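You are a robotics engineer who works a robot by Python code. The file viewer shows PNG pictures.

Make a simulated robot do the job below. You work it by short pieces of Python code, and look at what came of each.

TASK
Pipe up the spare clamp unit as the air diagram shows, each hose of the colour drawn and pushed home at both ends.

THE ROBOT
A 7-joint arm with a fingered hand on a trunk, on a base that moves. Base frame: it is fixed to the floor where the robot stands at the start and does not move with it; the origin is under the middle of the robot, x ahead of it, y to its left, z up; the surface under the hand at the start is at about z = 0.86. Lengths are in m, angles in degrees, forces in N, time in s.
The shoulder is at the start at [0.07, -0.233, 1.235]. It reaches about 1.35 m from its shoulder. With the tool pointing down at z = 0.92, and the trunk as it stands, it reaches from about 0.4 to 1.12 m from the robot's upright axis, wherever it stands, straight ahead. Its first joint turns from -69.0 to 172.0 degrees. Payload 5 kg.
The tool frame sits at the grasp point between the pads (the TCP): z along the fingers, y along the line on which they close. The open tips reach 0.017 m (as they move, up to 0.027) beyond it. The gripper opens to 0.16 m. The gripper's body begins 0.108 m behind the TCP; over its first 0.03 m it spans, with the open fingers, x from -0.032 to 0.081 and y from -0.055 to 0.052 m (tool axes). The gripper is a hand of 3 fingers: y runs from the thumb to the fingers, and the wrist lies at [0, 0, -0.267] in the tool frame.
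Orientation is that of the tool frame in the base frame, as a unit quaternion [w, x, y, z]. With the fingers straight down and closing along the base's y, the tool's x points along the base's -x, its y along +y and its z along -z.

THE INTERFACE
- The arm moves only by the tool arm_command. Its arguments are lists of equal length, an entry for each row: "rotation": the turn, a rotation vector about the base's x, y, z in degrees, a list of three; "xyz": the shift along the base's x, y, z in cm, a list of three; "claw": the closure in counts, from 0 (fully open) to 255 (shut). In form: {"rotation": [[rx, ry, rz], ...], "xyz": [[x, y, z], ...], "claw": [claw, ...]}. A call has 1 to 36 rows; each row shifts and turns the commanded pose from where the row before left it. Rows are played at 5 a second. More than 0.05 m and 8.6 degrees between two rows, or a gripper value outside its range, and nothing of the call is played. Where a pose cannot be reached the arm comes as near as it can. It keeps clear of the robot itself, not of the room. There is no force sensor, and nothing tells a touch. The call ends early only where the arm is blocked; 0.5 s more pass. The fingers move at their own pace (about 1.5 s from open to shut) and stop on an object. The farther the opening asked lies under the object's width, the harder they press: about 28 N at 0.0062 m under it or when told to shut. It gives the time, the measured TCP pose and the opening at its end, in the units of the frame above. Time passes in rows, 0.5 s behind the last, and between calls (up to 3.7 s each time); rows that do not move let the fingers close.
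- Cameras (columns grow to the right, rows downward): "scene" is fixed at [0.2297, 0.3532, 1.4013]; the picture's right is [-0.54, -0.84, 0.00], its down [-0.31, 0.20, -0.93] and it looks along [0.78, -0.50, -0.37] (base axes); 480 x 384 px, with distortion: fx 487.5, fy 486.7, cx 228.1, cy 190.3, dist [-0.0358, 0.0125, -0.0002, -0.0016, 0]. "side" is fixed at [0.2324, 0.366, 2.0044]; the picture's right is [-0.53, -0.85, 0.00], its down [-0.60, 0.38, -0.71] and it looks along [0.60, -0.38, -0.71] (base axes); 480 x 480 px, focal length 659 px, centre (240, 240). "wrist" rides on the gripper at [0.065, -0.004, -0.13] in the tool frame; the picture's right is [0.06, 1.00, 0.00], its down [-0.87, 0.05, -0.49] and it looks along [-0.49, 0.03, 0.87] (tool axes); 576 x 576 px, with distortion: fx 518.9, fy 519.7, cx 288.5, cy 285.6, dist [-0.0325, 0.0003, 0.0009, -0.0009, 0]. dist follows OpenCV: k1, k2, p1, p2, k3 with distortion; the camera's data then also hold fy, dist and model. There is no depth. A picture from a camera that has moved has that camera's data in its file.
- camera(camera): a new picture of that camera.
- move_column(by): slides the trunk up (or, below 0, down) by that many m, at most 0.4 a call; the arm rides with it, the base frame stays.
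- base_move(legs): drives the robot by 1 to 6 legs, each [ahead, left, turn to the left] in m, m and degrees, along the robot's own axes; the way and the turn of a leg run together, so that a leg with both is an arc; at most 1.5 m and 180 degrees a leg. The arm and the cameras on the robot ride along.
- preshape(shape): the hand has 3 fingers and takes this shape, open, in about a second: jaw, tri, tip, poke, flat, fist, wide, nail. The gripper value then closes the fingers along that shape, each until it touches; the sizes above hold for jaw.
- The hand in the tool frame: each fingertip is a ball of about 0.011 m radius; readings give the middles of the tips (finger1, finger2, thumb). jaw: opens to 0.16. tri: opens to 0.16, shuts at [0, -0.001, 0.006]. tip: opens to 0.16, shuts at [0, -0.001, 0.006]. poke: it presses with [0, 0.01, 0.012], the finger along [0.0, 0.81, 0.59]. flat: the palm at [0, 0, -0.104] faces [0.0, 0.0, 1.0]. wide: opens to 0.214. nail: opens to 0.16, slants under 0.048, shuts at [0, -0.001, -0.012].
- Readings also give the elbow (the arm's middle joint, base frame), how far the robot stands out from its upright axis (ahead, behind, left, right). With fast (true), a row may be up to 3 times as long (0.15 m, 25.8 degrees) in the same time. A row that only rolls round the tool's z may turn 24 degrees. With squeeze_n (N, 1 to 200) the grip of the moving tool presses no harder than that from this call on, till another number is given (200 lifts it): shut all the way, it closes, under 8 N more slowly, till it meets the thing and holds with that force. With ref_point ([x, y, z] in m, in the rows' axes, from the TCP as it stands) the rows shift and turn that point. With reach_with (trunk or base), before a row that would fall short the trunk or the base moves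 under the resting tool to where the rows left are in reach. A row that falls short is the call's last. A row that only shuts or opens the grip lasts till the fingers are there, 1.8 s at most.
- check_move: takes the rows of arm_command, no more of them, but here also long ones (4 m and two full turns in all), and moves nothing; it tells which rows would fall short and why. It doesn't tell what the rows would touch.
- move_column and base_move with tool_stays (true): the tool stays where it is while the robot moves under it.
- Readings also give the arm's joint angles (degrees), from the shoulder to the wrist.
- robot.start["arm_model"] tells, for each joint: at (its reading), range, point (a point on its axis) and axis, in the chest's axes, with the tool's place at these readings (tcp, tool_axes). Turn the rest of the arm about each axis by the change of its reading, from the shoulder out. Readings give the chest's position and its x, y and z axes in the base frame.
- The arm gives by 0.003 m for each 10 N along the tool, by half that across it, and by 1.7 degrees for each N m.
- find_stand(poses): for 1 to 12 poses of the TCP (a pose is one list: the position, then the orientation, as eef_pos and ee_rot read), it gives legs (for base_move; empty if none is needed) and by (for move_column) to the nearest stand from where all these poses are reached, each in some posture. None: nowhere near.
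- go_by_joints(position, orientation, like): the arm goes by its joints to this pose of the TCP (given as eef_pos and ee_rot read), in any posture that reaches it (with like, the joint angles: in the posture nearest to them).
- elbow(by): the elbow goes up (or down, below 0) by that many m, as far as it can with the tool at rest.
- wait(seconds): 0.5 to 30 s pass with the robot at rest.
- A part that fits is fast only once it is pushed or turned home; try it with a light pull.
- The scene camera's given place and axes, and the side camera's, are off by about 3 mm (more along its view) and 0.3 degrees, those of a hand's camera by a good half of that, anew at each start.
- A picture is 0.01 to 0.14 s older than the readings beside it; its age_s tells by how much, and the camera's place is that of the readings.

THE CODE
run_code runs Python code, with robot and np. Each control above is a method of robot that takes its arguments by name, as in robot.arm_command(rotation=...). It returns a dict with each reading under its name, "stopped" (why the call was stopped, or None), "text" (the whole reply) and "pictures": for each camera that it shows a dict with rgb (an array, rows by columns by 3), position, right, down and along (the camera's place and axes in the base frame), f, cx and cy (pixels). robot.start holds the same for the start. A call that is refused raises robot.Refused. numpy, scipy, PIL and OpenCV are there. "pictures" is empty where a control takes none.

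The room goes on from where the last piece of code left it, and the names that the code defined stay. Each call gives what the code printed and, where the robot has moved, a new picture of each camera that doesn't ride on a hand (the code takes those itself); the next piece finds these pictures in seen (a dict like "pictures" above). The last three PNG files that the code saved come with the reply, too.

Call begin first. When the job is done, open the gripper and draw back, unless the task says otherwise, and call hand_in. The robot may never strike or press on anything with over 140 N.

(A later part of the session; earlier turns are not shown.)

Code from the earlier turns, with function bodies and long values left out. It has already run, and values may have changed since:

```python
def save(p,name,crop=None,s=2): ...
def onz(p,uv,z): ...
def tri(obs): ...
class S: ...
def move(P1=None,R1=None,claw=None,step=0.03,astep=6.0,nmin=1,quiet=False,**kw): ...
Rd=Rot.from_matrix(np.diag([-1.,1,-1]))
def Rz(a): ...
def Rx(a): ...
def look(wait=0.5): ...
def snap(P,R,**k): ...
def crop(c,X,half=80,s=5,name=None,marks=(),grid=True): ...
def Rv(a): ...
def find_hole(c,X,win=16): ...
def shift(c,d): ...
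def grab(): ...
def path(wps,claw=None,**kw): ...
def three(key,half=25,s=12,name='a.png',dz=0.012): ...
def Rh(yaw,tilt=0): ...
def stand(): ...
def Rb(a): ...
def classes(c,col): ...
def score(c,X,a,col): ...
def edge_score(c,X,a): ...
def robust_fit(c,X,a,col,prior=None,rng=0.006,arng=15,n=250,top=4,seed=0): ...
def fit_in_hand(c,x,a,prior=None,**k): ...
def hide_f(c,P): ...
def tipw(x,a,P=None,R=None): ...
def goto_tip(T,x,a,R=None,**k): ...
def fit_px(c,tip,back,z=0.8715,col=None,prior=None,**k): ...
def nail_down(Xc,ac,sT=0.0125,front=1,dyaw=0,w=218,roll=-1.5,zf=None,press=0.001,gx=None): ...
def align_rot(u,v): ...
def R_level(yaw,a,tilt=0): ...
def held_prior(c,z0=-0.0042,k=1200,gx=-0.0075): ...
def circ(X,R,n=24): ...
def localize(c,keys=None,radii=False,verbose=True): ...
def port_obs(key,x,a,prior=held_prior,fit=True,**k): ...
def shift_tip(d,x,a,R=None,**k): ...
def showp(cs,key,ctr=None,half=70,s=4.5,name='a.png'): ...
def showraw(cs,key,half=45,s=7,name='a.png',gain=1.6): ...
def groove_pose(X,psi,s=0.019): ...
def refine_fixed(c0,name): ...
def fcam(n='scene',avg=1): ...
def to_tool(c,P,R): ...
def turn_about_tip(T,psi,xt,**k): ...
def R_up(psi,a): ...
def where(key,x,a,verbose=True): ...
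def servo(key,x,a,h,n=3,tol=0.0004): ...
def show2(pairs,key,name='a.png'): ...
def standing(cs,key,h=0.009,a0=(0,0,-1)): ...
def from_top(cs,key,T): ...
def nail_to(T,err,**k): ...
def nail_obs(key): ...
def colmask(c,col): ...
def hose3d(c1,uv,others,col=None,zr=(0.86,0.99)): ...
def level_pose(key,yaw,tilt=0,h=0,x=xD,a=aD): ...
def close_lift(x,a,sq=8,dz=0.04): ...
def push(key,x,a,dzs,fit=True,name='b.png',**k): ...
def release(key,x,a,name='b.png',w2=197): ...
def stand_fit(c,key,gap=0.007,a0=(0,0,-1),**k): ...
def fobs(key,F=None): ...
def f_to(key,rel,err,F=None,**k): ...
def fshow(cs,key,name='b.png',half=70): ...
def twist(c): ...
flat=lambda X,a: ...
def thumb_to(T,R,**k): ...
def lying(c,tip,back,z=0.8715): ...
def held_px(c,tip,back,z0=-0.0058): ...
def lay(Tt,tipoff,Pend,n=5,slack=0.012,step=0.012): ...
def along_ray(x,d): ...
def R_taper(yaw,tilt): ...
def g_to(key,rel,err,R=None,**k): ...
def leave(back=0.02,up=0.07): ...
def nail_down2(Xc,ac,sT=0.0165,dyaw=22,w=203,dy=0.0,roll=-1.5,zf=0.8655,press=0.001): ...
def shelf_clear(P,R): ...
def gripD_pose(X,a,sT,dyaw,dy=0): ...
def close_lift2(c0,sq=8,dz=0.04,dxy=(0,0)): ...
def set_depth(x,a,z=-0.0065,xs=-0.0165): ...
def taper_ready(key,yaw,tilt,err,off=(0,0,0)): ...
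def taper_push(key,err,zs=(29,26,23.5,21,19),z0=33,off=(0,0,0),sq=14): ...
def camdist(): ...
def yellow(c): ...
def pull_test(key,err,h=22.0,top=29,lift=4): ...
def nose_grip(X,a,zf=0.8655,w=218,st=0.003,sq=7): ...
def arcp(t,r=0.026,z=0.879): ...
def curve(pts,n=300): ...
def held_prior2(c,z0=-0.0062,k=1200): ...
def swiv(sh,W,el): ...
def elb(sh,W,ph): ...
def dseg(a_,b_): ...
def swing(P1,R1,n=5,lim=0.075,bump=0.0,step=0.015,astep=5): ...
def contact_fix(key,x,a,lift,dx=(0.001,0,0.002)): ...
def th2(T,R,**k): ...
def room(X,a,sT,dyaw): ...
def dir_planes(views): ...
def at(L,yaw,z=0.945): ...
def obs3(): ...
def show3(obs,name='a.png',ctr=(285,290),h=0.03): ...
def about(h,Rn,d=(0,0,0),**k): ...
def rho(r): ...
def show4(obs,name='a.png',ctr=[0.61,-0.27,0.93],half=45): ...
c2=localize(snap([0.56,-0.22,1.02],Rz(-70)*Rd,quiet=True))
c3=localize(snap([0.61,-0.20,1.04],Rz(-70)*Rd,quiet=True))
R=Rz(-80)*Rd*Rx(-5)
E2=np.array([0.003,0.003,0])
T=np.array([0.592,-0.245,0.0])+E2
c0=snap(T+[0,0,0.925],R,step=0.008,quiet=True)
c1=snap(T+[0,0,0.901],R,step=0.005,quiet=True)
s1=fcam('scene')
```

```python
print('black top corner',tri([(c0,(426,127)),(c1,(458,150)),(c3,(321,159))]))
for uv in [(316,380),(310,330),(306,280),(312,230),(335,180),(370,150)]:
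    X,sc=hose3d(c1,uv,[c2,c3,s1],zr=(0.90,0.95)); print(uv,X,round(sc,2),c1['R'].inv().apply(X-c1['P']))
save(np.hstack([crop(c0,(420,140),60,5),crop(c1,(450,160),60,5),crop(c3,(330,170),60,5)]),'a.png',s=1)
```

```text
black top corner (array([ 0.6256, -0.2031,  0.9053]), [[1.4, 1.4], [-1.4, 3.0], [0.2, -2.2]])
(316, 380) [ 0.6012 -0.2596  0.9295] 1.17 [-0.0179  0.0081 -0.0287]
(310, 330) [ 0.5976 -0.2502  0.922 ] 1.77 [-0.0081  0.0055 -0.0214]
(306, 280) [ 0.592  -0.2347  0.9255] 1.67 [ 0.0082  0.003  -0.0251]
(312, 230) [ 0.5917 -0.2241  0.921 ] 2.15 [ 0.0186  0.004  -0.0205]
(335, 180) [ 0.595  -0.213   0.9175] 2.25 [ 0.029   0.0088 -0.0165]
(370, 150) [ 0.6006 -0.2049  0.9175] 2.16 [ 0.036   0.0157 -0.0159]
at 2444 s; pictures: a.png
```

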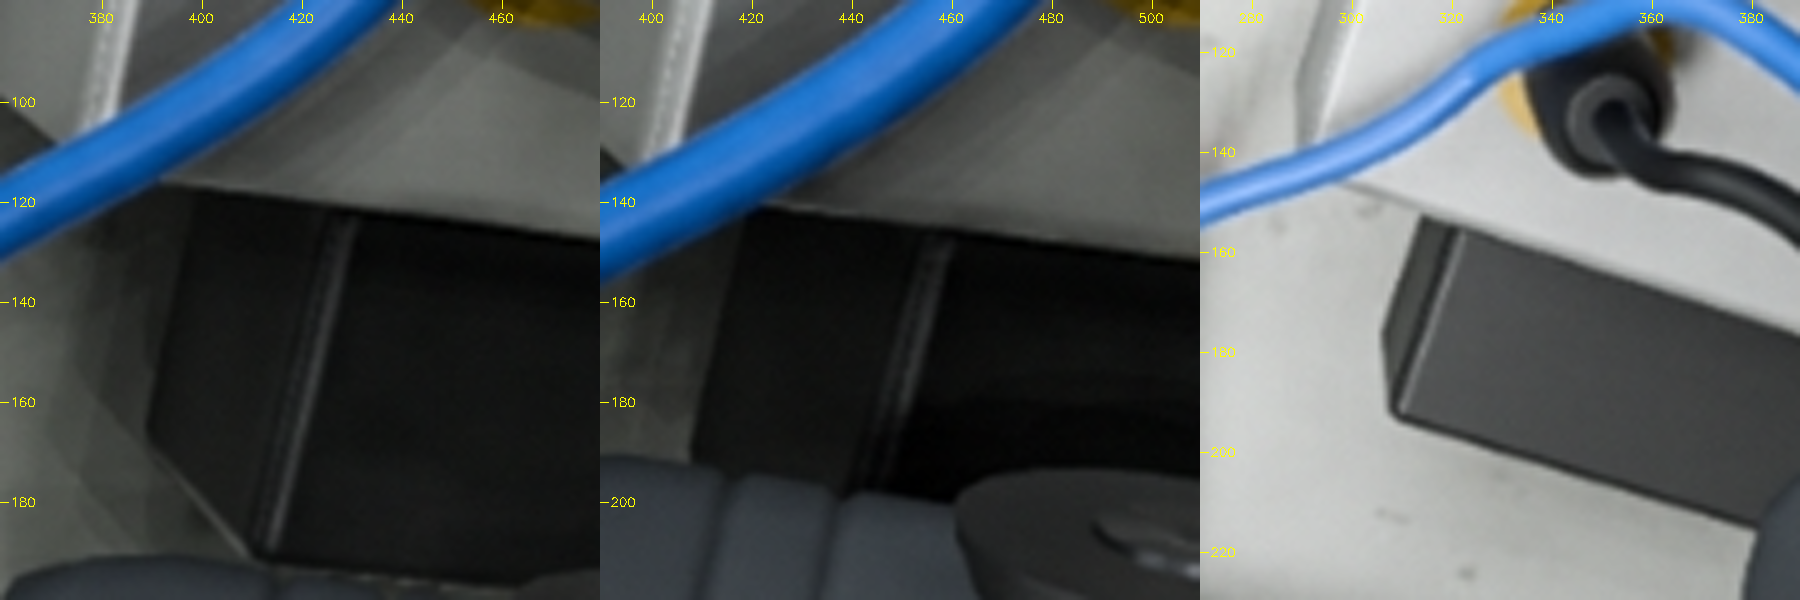

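```python
print('black top corner',tri([(c0,(414,189)),(c3,(309.5,192))]))
move(S.P+[0.003,-0.003,-0.003],step=0.002,quiet=True)
move(claw=236,squeeze_n=3,quiet=True); ca=look(1.5); print(ca['tips'].ravel())
move(claw=250,squeeze_n=3,quiet=True); cb=look(1.5); print(cb['tips'].ravel())
cc=snap(S.P+[0,0,0.025],S.R,step=0.005,quiet=True); s1=fcam('scene')
save(np.hstack([ca['rgb'],cb['rgb'],cc['rgb']]),'a.png',s=1.1)
crop(s1,[0.6,-0.25,0.92],48,8,name='b.png');
```

```text
black top corner (array([ 0.6274, -0.2215,  0.9071]), [[-0.2, 2.1], [0.3, -1.2]])
[ 0.0146  0.0158 -0.0116 -0.0155  0.0153 -0.0108  0.     -0.0178 -0.0132]
[ 0.0153  0.0131 -0.0112 -0.0154  0.0118 -0.0111  0.0001 -0.0136 -0.0137]
at 2453 s; pictures: scene, side, a.png, b.png
```

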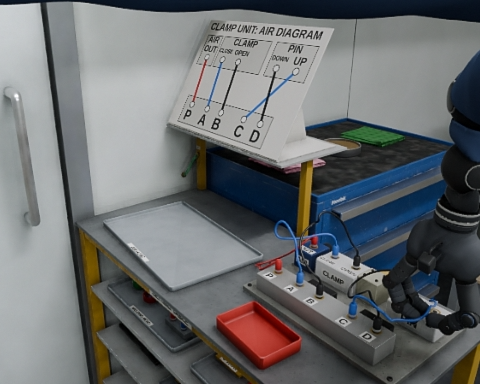

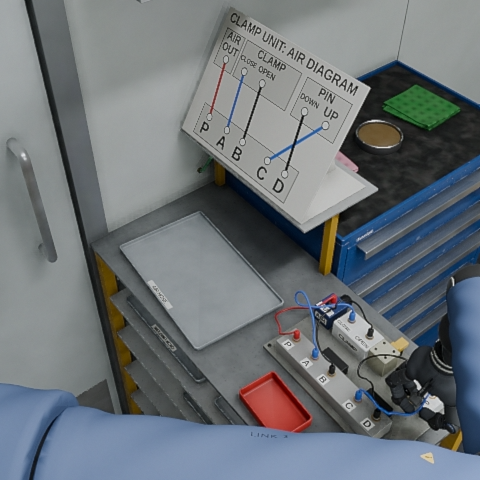

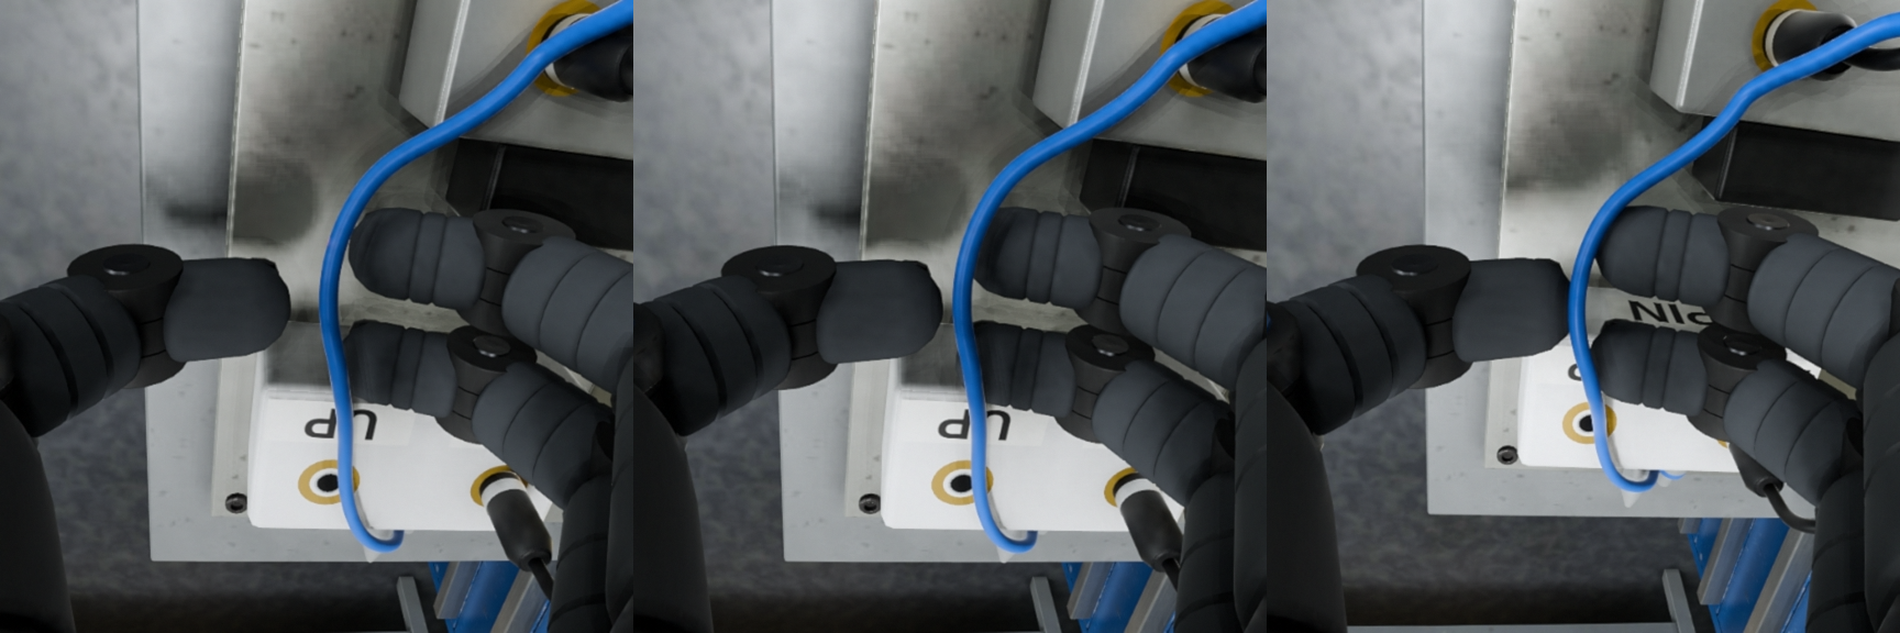

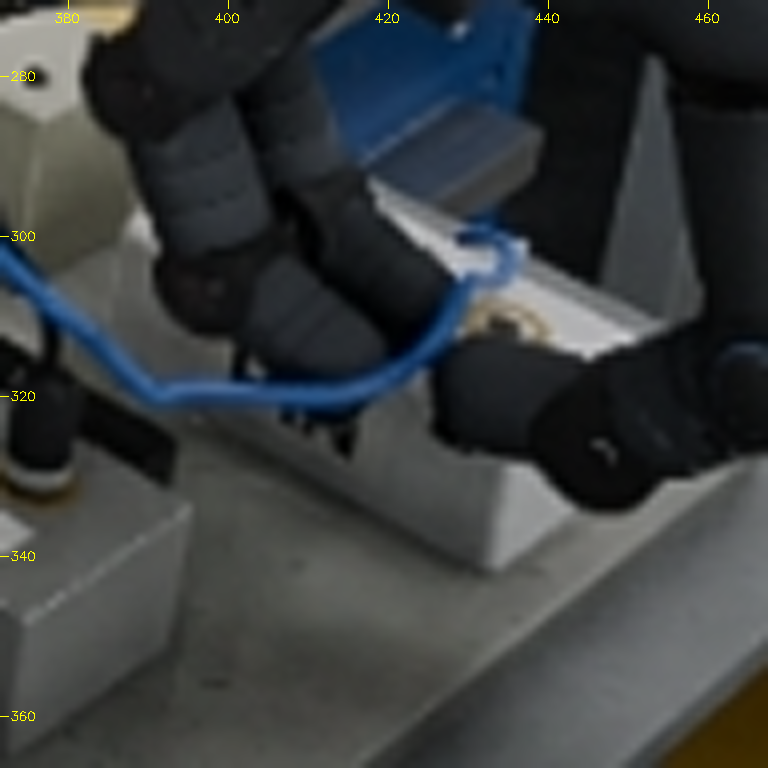

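```python
ca=snap(S.P+[0,0,-0.024],S.R,step=0.005,quiet=True)
move(claw=255,squeeze_n=3,quiet=True); cb=look(2.0); print(cb['tips'].ravel())
cc=snap(S.P+[0,0,0.035],S.R,step=0.005,quiet=True); s1=fcam('scene'); print(cc['tips'].ravel())
save(np.hstack([ca['rgb'],cb['rgb'],cc['rgb']]),'a.png',s=1.1)
crop(s1,[0.6,-0.25,0.92],48,8,name='b.png');
```

```text
[ 0.0153  0.0061 -0.0122 -0.015   0.0067 -0.011   0.0002 -0.0084 -0.0143]
[ 0.0153  0.0061 -0.0122 -0.0152  0.0069 -0.012   0.0002 -0.0084 -0.0143]
at 2460 s; pictures: scene, side, a.png, b.png
```

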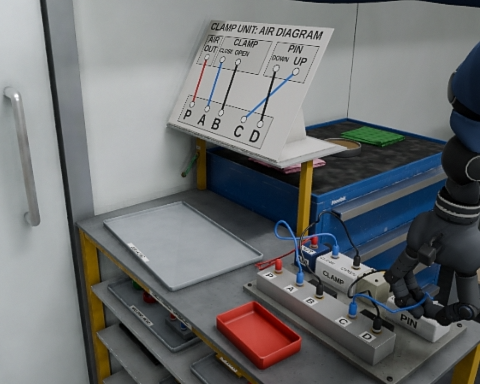

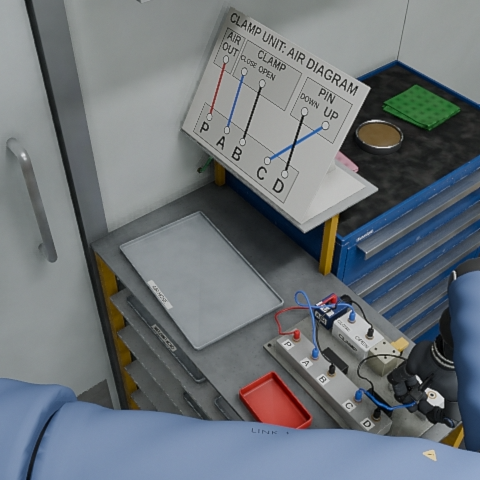

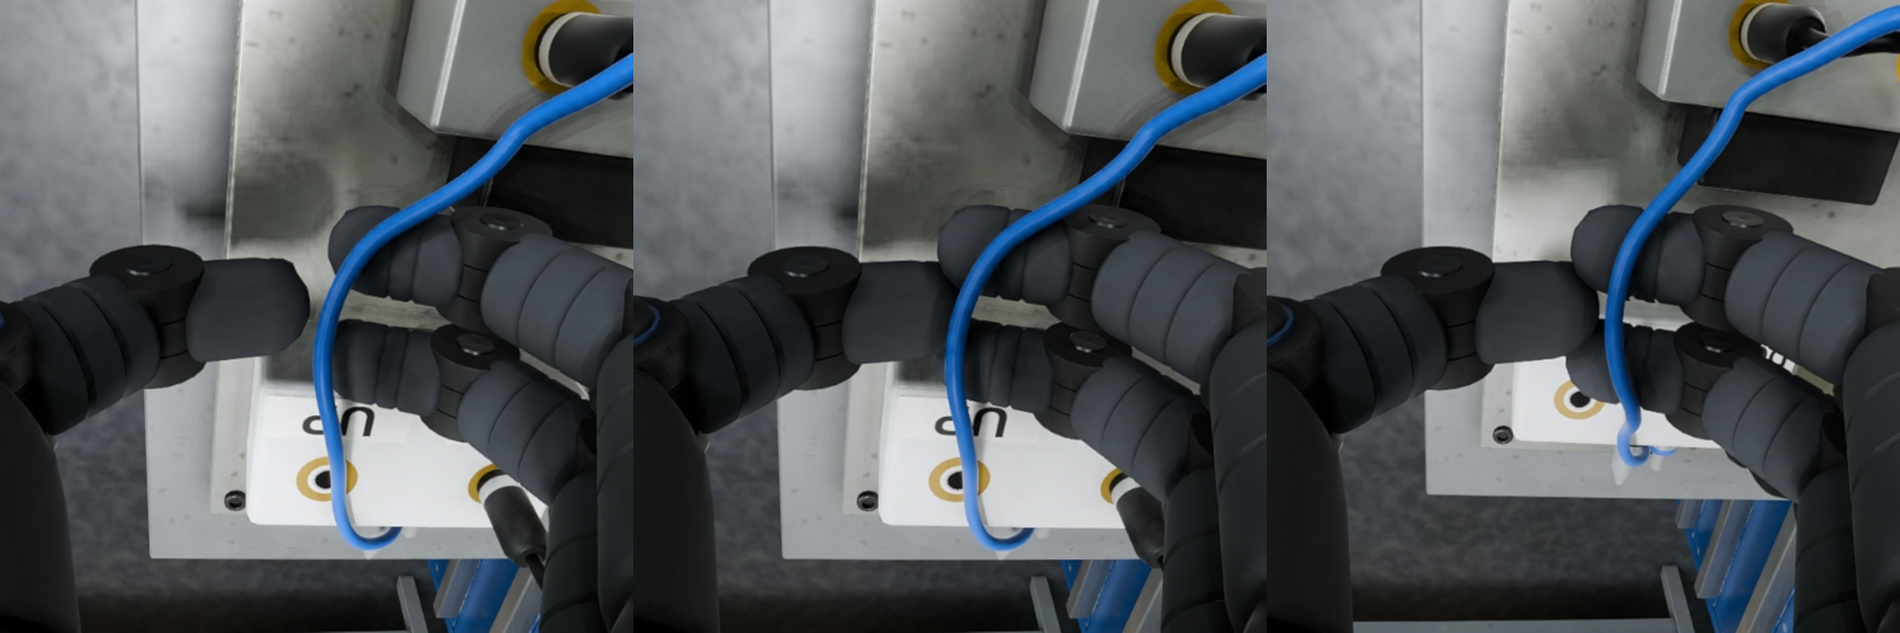

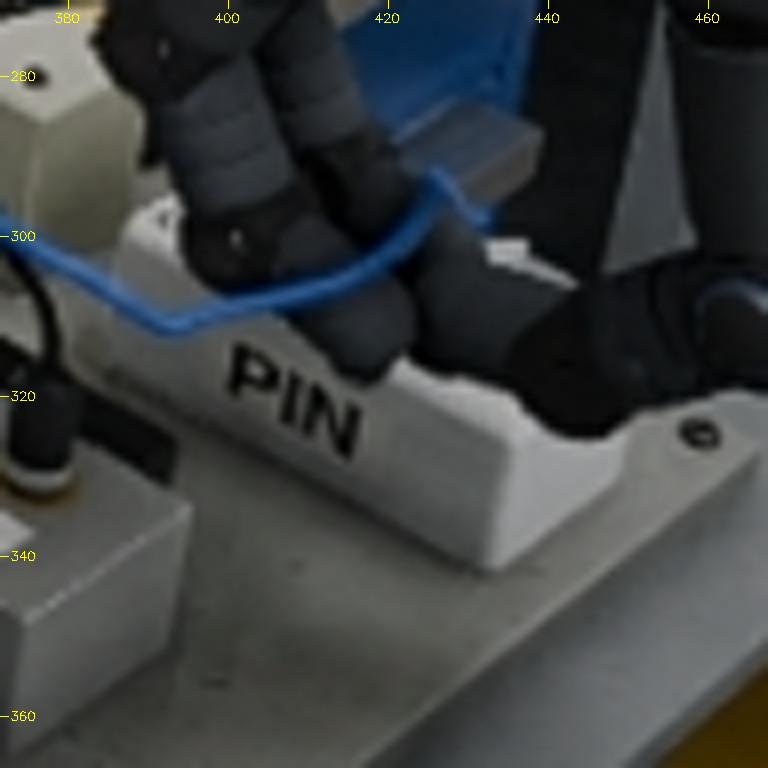

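```python
O=[]
move(S.P+[0.006,-0.022,0.02],step=0.005,quiet=True); O.append(obs3())
move(S.P+[0.0,-0.005,0.03],step=0.005,quiet=True); O.append(obs3())
move(S.P+[0.0,0.0,0.03],step=0.005,quiet=True); O.append(obs3()); print(S.P)
show4(O,ctr=[0.61,-0.29,0.96],half=50)
```

```text
no ring seen
no ring seen
[ 0.604 -0.272  1.014]
at 2473 s; pictures: scene, side, a.png
```

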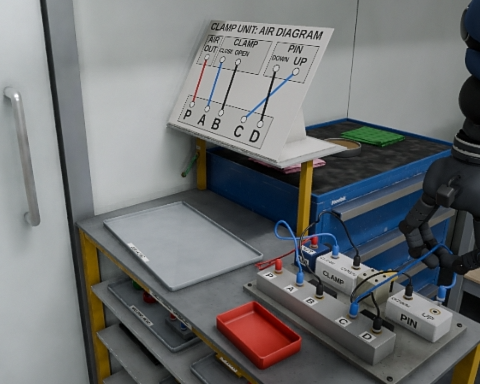

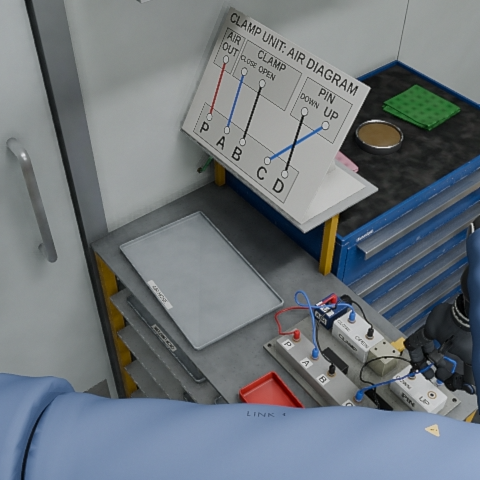

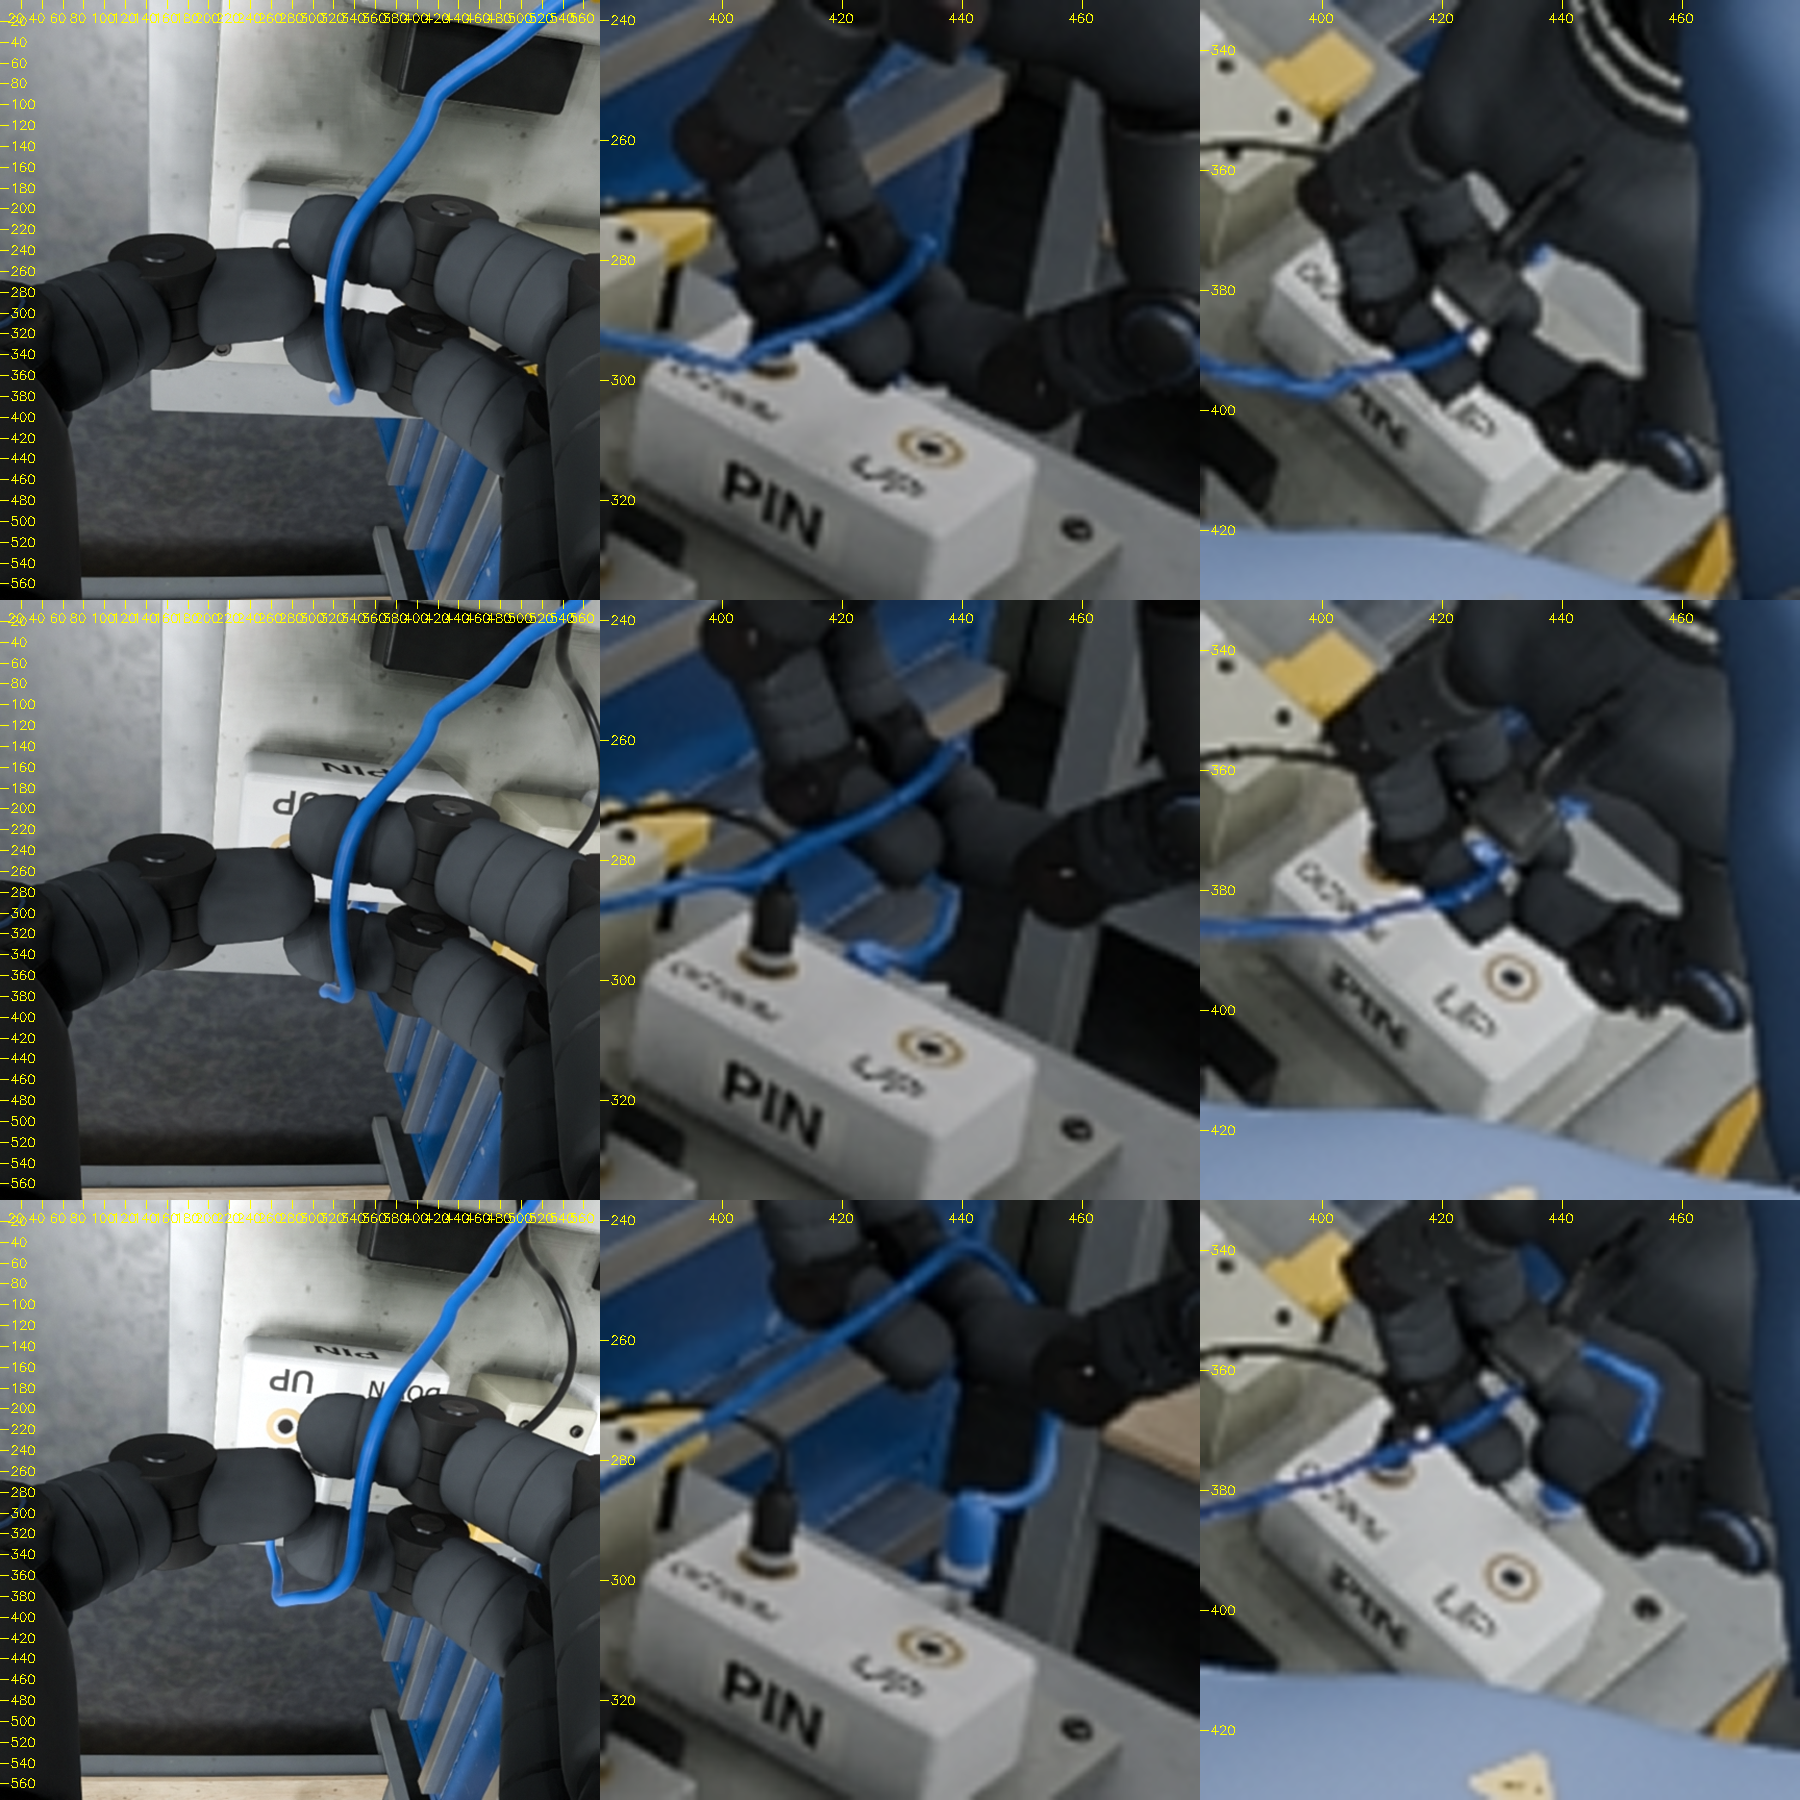

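```python
O=[]
swing([0.595,-0.265,1.03],Rz(-100)*Rd,n=2,step=0.006); O.append(obs3())
swing([0.555,-0.24,1.005],Rz(-135)*Rd,n=3,step=0.006); O.append(obs3())
swing([0.53,-0.21,0.975],Rz(-160)*Rd,n=3,step=0.006); O.append(obs3()); print(S.P)
show4(O,ctr=[0.58,-0.25,0.95],half=60)
```

```text
camdist [0.267, 0.275] [99.3, 45.8, -113.2, 92.0, -72.9, 5.4, 61.5]
camdist [0.267, 0.256, 0.24] [98.3, 50.3, -112.8, 94.7, -73.1, 3.7, 94.7]
camdist [0.228, 0.224, 0.211] [98.4, 53.8, -114.3, 98.4, -71.8, 1.9, 119.8]
no ring seen
[ 0.53  -0.21   0.975]
at 2491 s; pictures: scene, side, a.png
```

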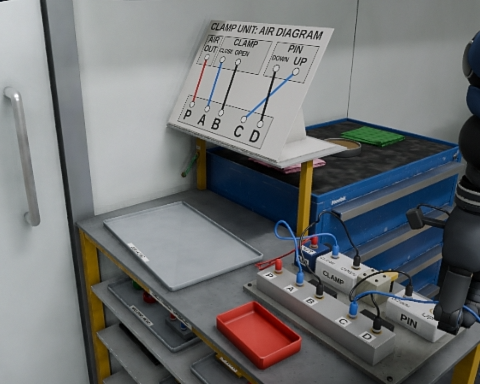

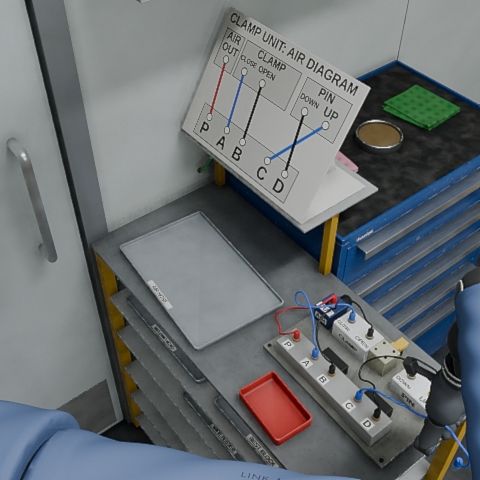

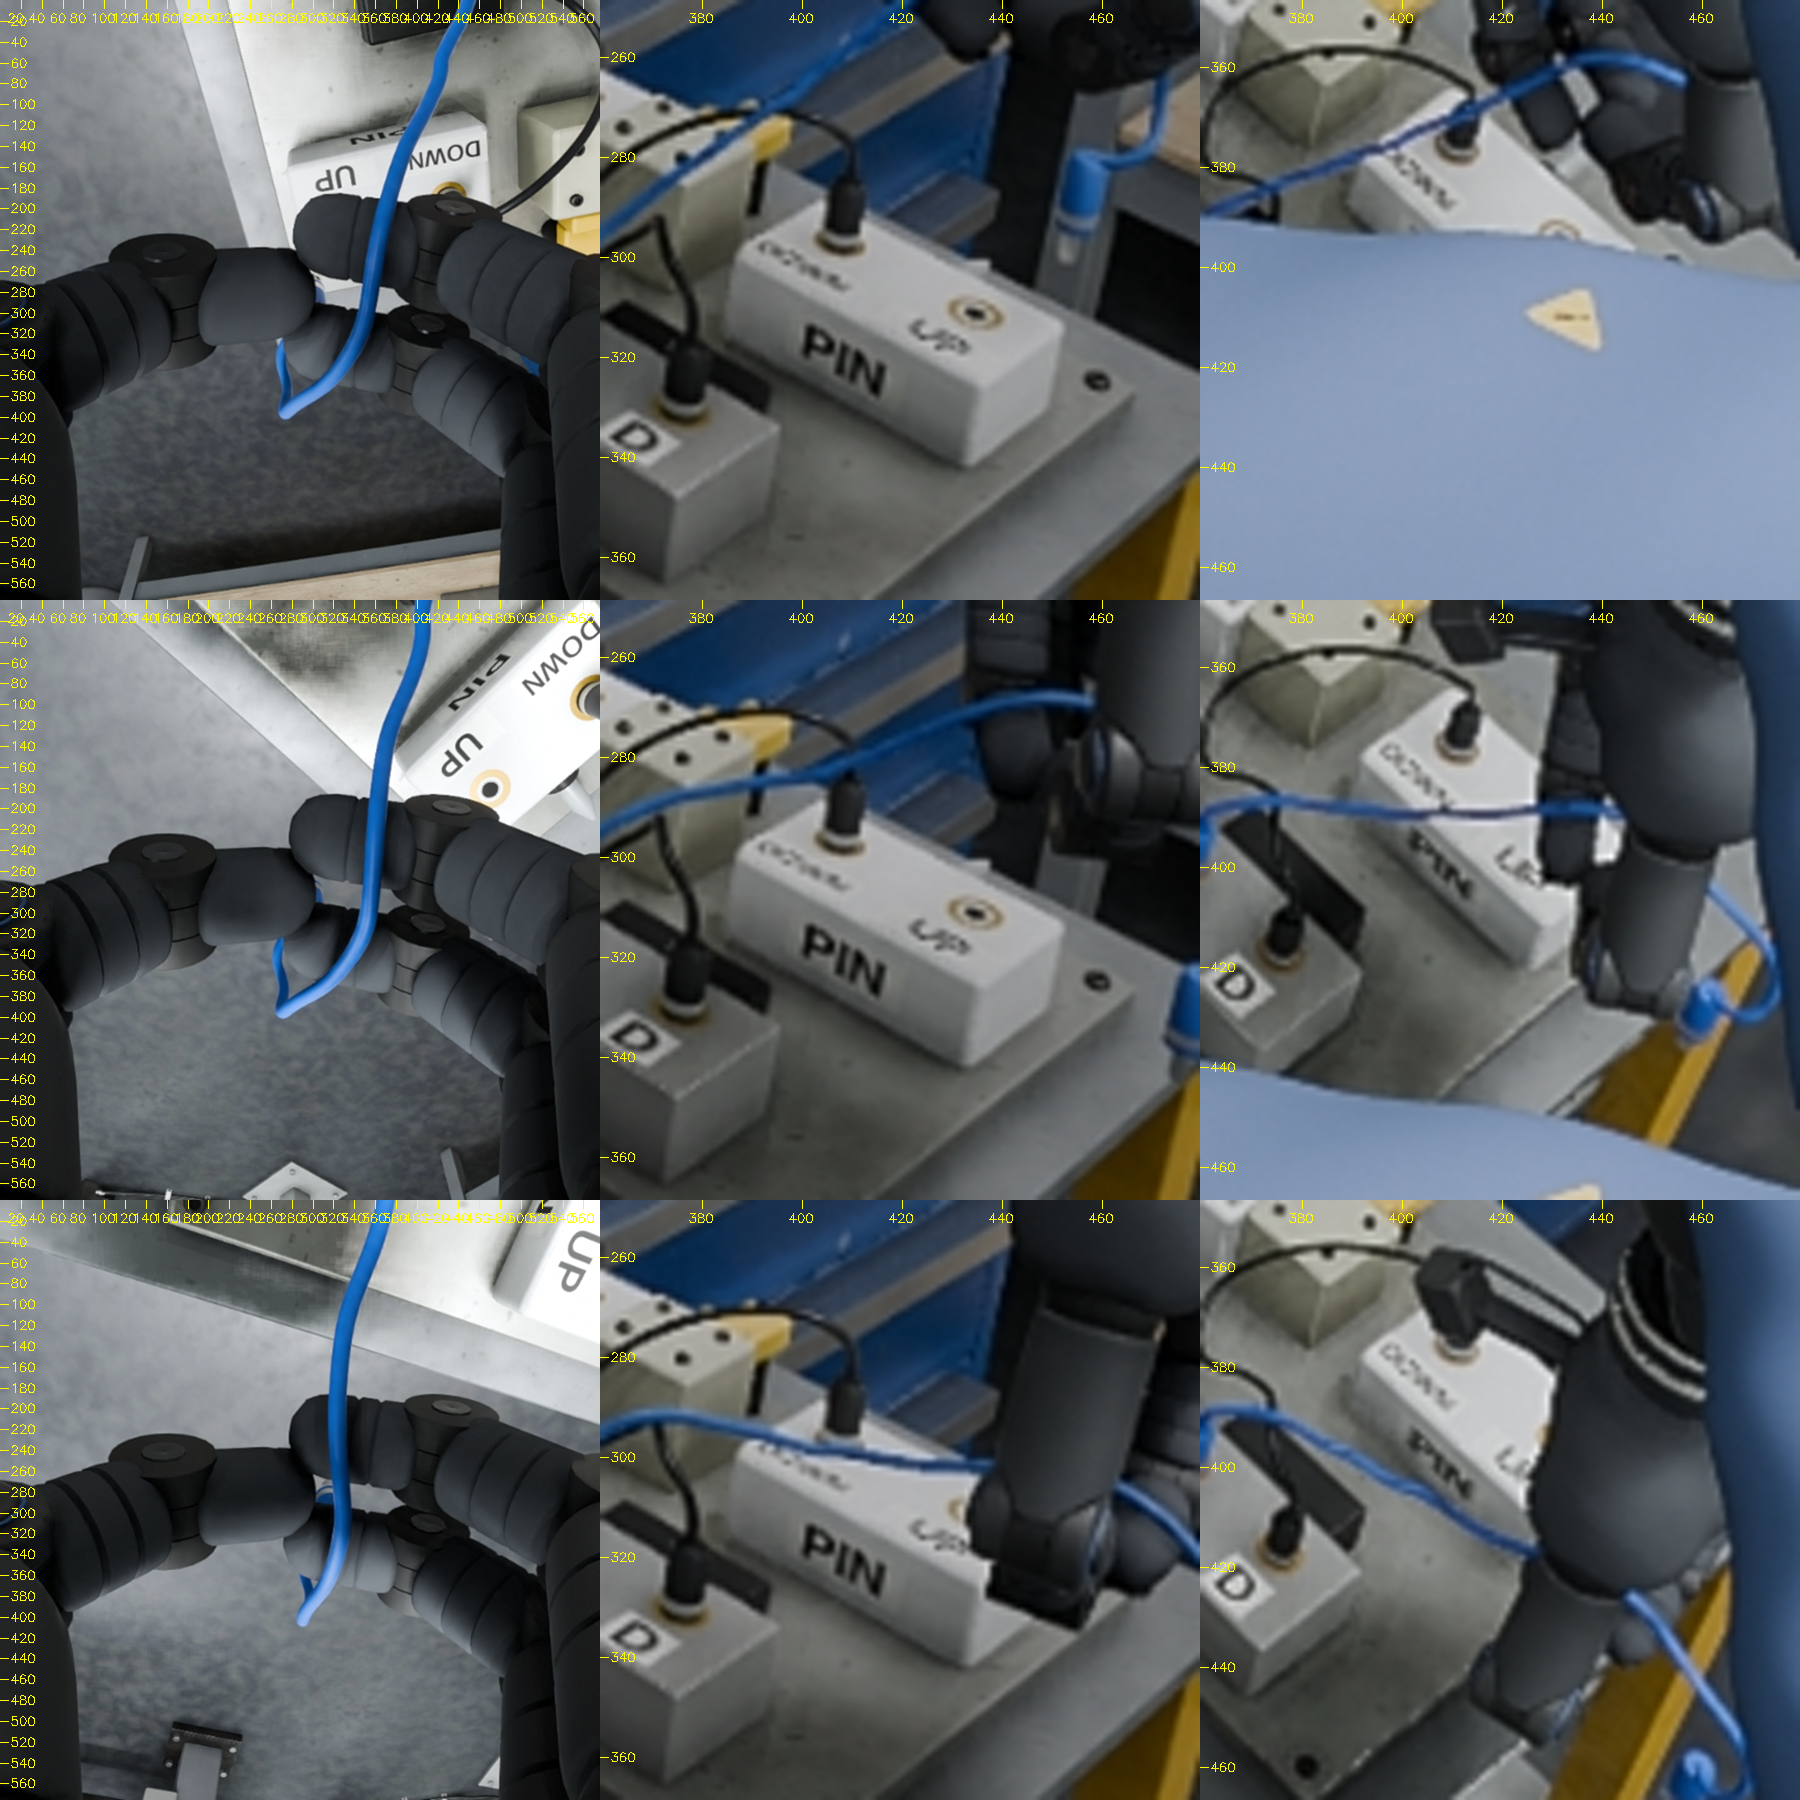

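```python
O=[]
swing([0.518,-0.205,0.92],Rz(-170)*Rd,n=2,step=0.006)
move([0.516,-0.205,0.875],step=0.005,quiet=True); O.append(obs3())
move(claw=200,quiet=True); robot.wait(seconds=1.5); O.append(obs3())
show4(O,ctr=[0.58,-0.22,0.90],half=60)
```

```text
camdist [0.209, 0.211] [92.6, 54.0, -113.7, 96.3, -68.5, -1.4, 127.3]
no ring seen
no ring seen
at 2504 s; pictures: scene, side, a.png
```

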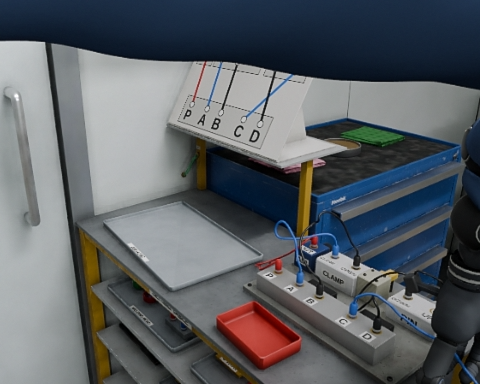

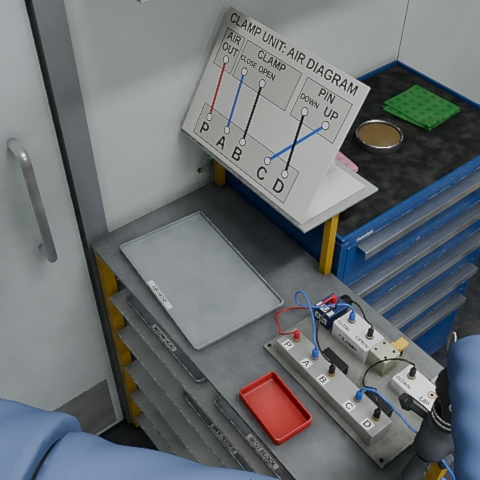

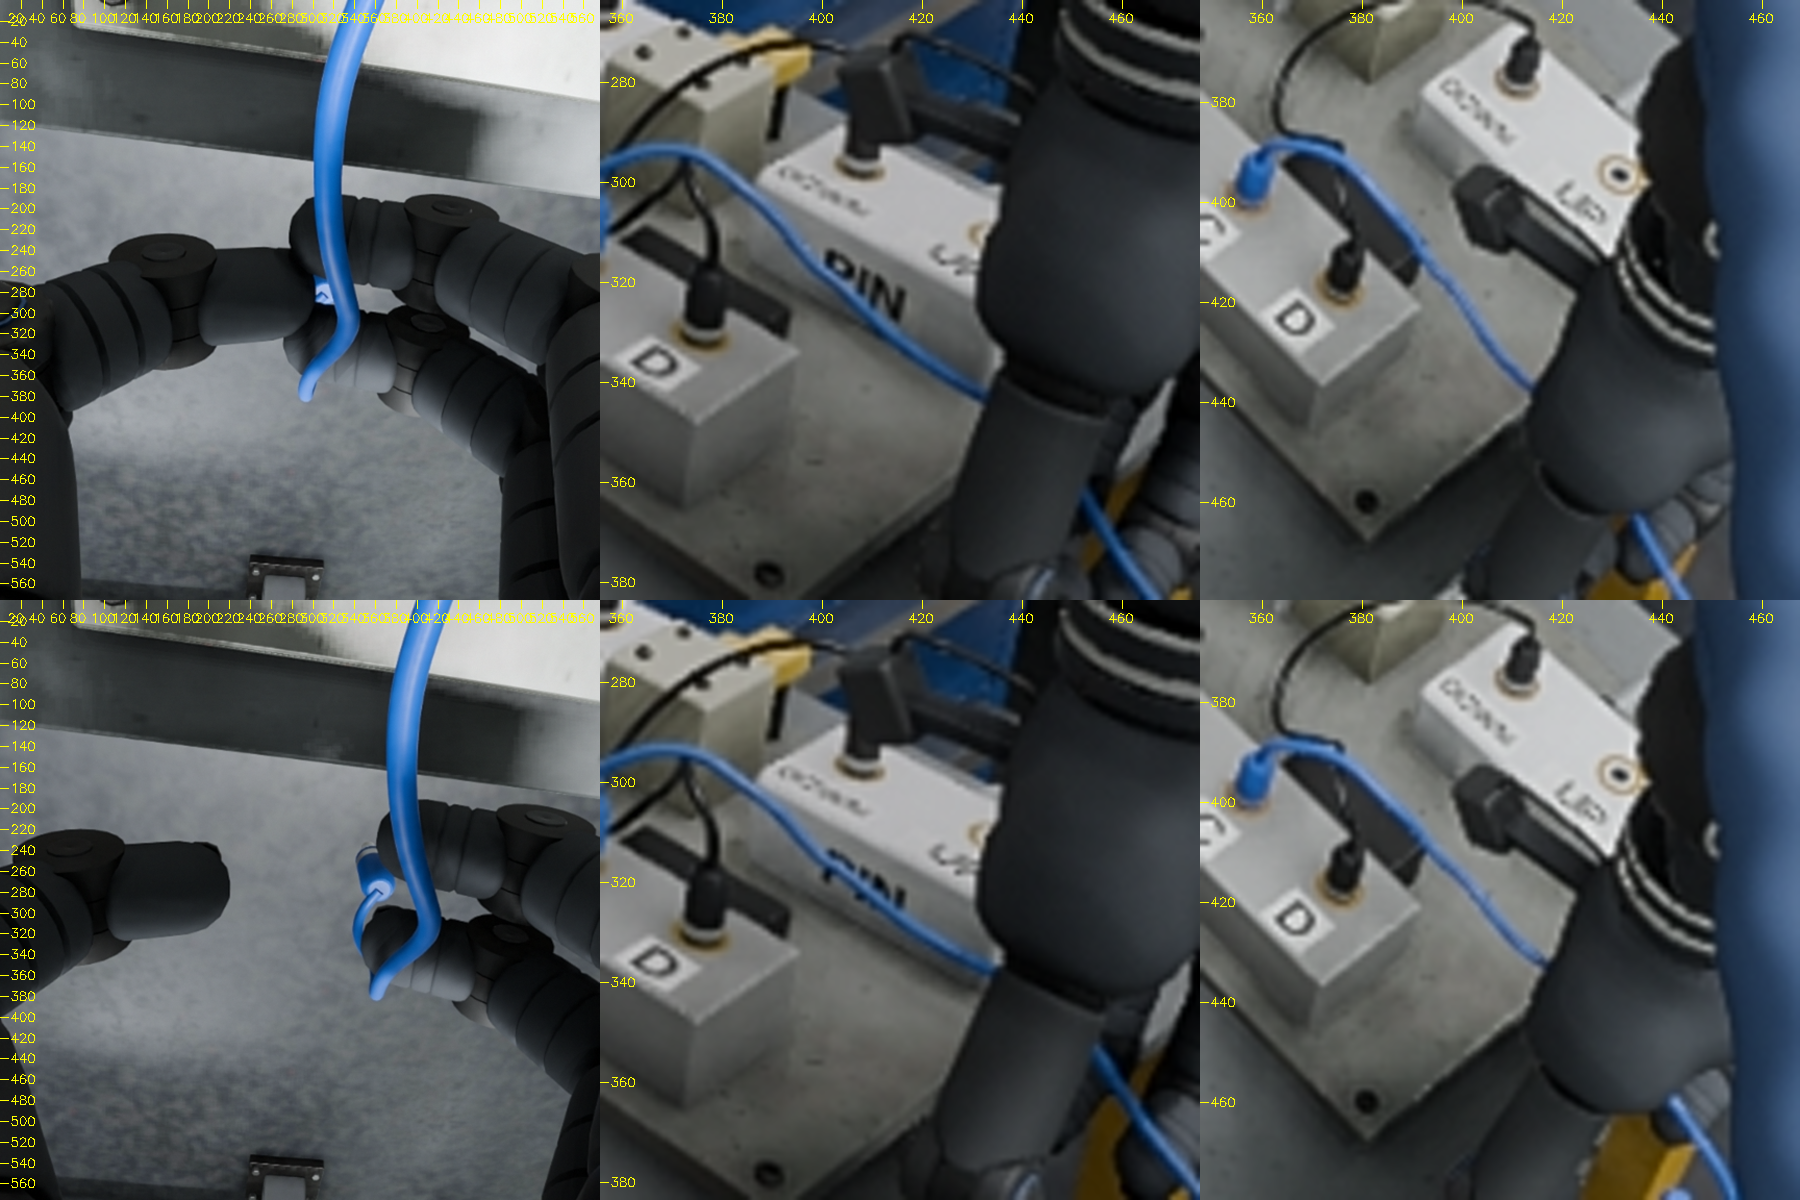

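```python
O=[]
move(S.P+[-0.012,0,0.0],step=0.004,quiet=True)
for w in (160,120,80):
    dy=(S.claw-w)*0.00031
    move(S.P-S.R.apply([0,dy,0]),claw=w,step=0.004,quiet=True); robot.wait(seconds=0.5); O.append(obs3()); print(O[-1][0]['tips'].ravel())
show4(O,ctr=[0.58,-0.22,0.90],half=60)
```

```text
no ring seen
[ 0.0146  0.0402 -0.0023 -0.0151  0.0397 -0.003   0.0008 -0.0432 -0.0056]
no ring seen
[ 0.015   0.0531  0.0066 -0.0153  0.0525  0.0054  0.0006 -0.0541  0.0053]
no ring seen
[ 0.0151  0.0647  0.0065 -0.0149  0.0651  0.0067  0.0002 -0.0661  0.0052]
at 2515 s; pictures: scene, side, a.png
```

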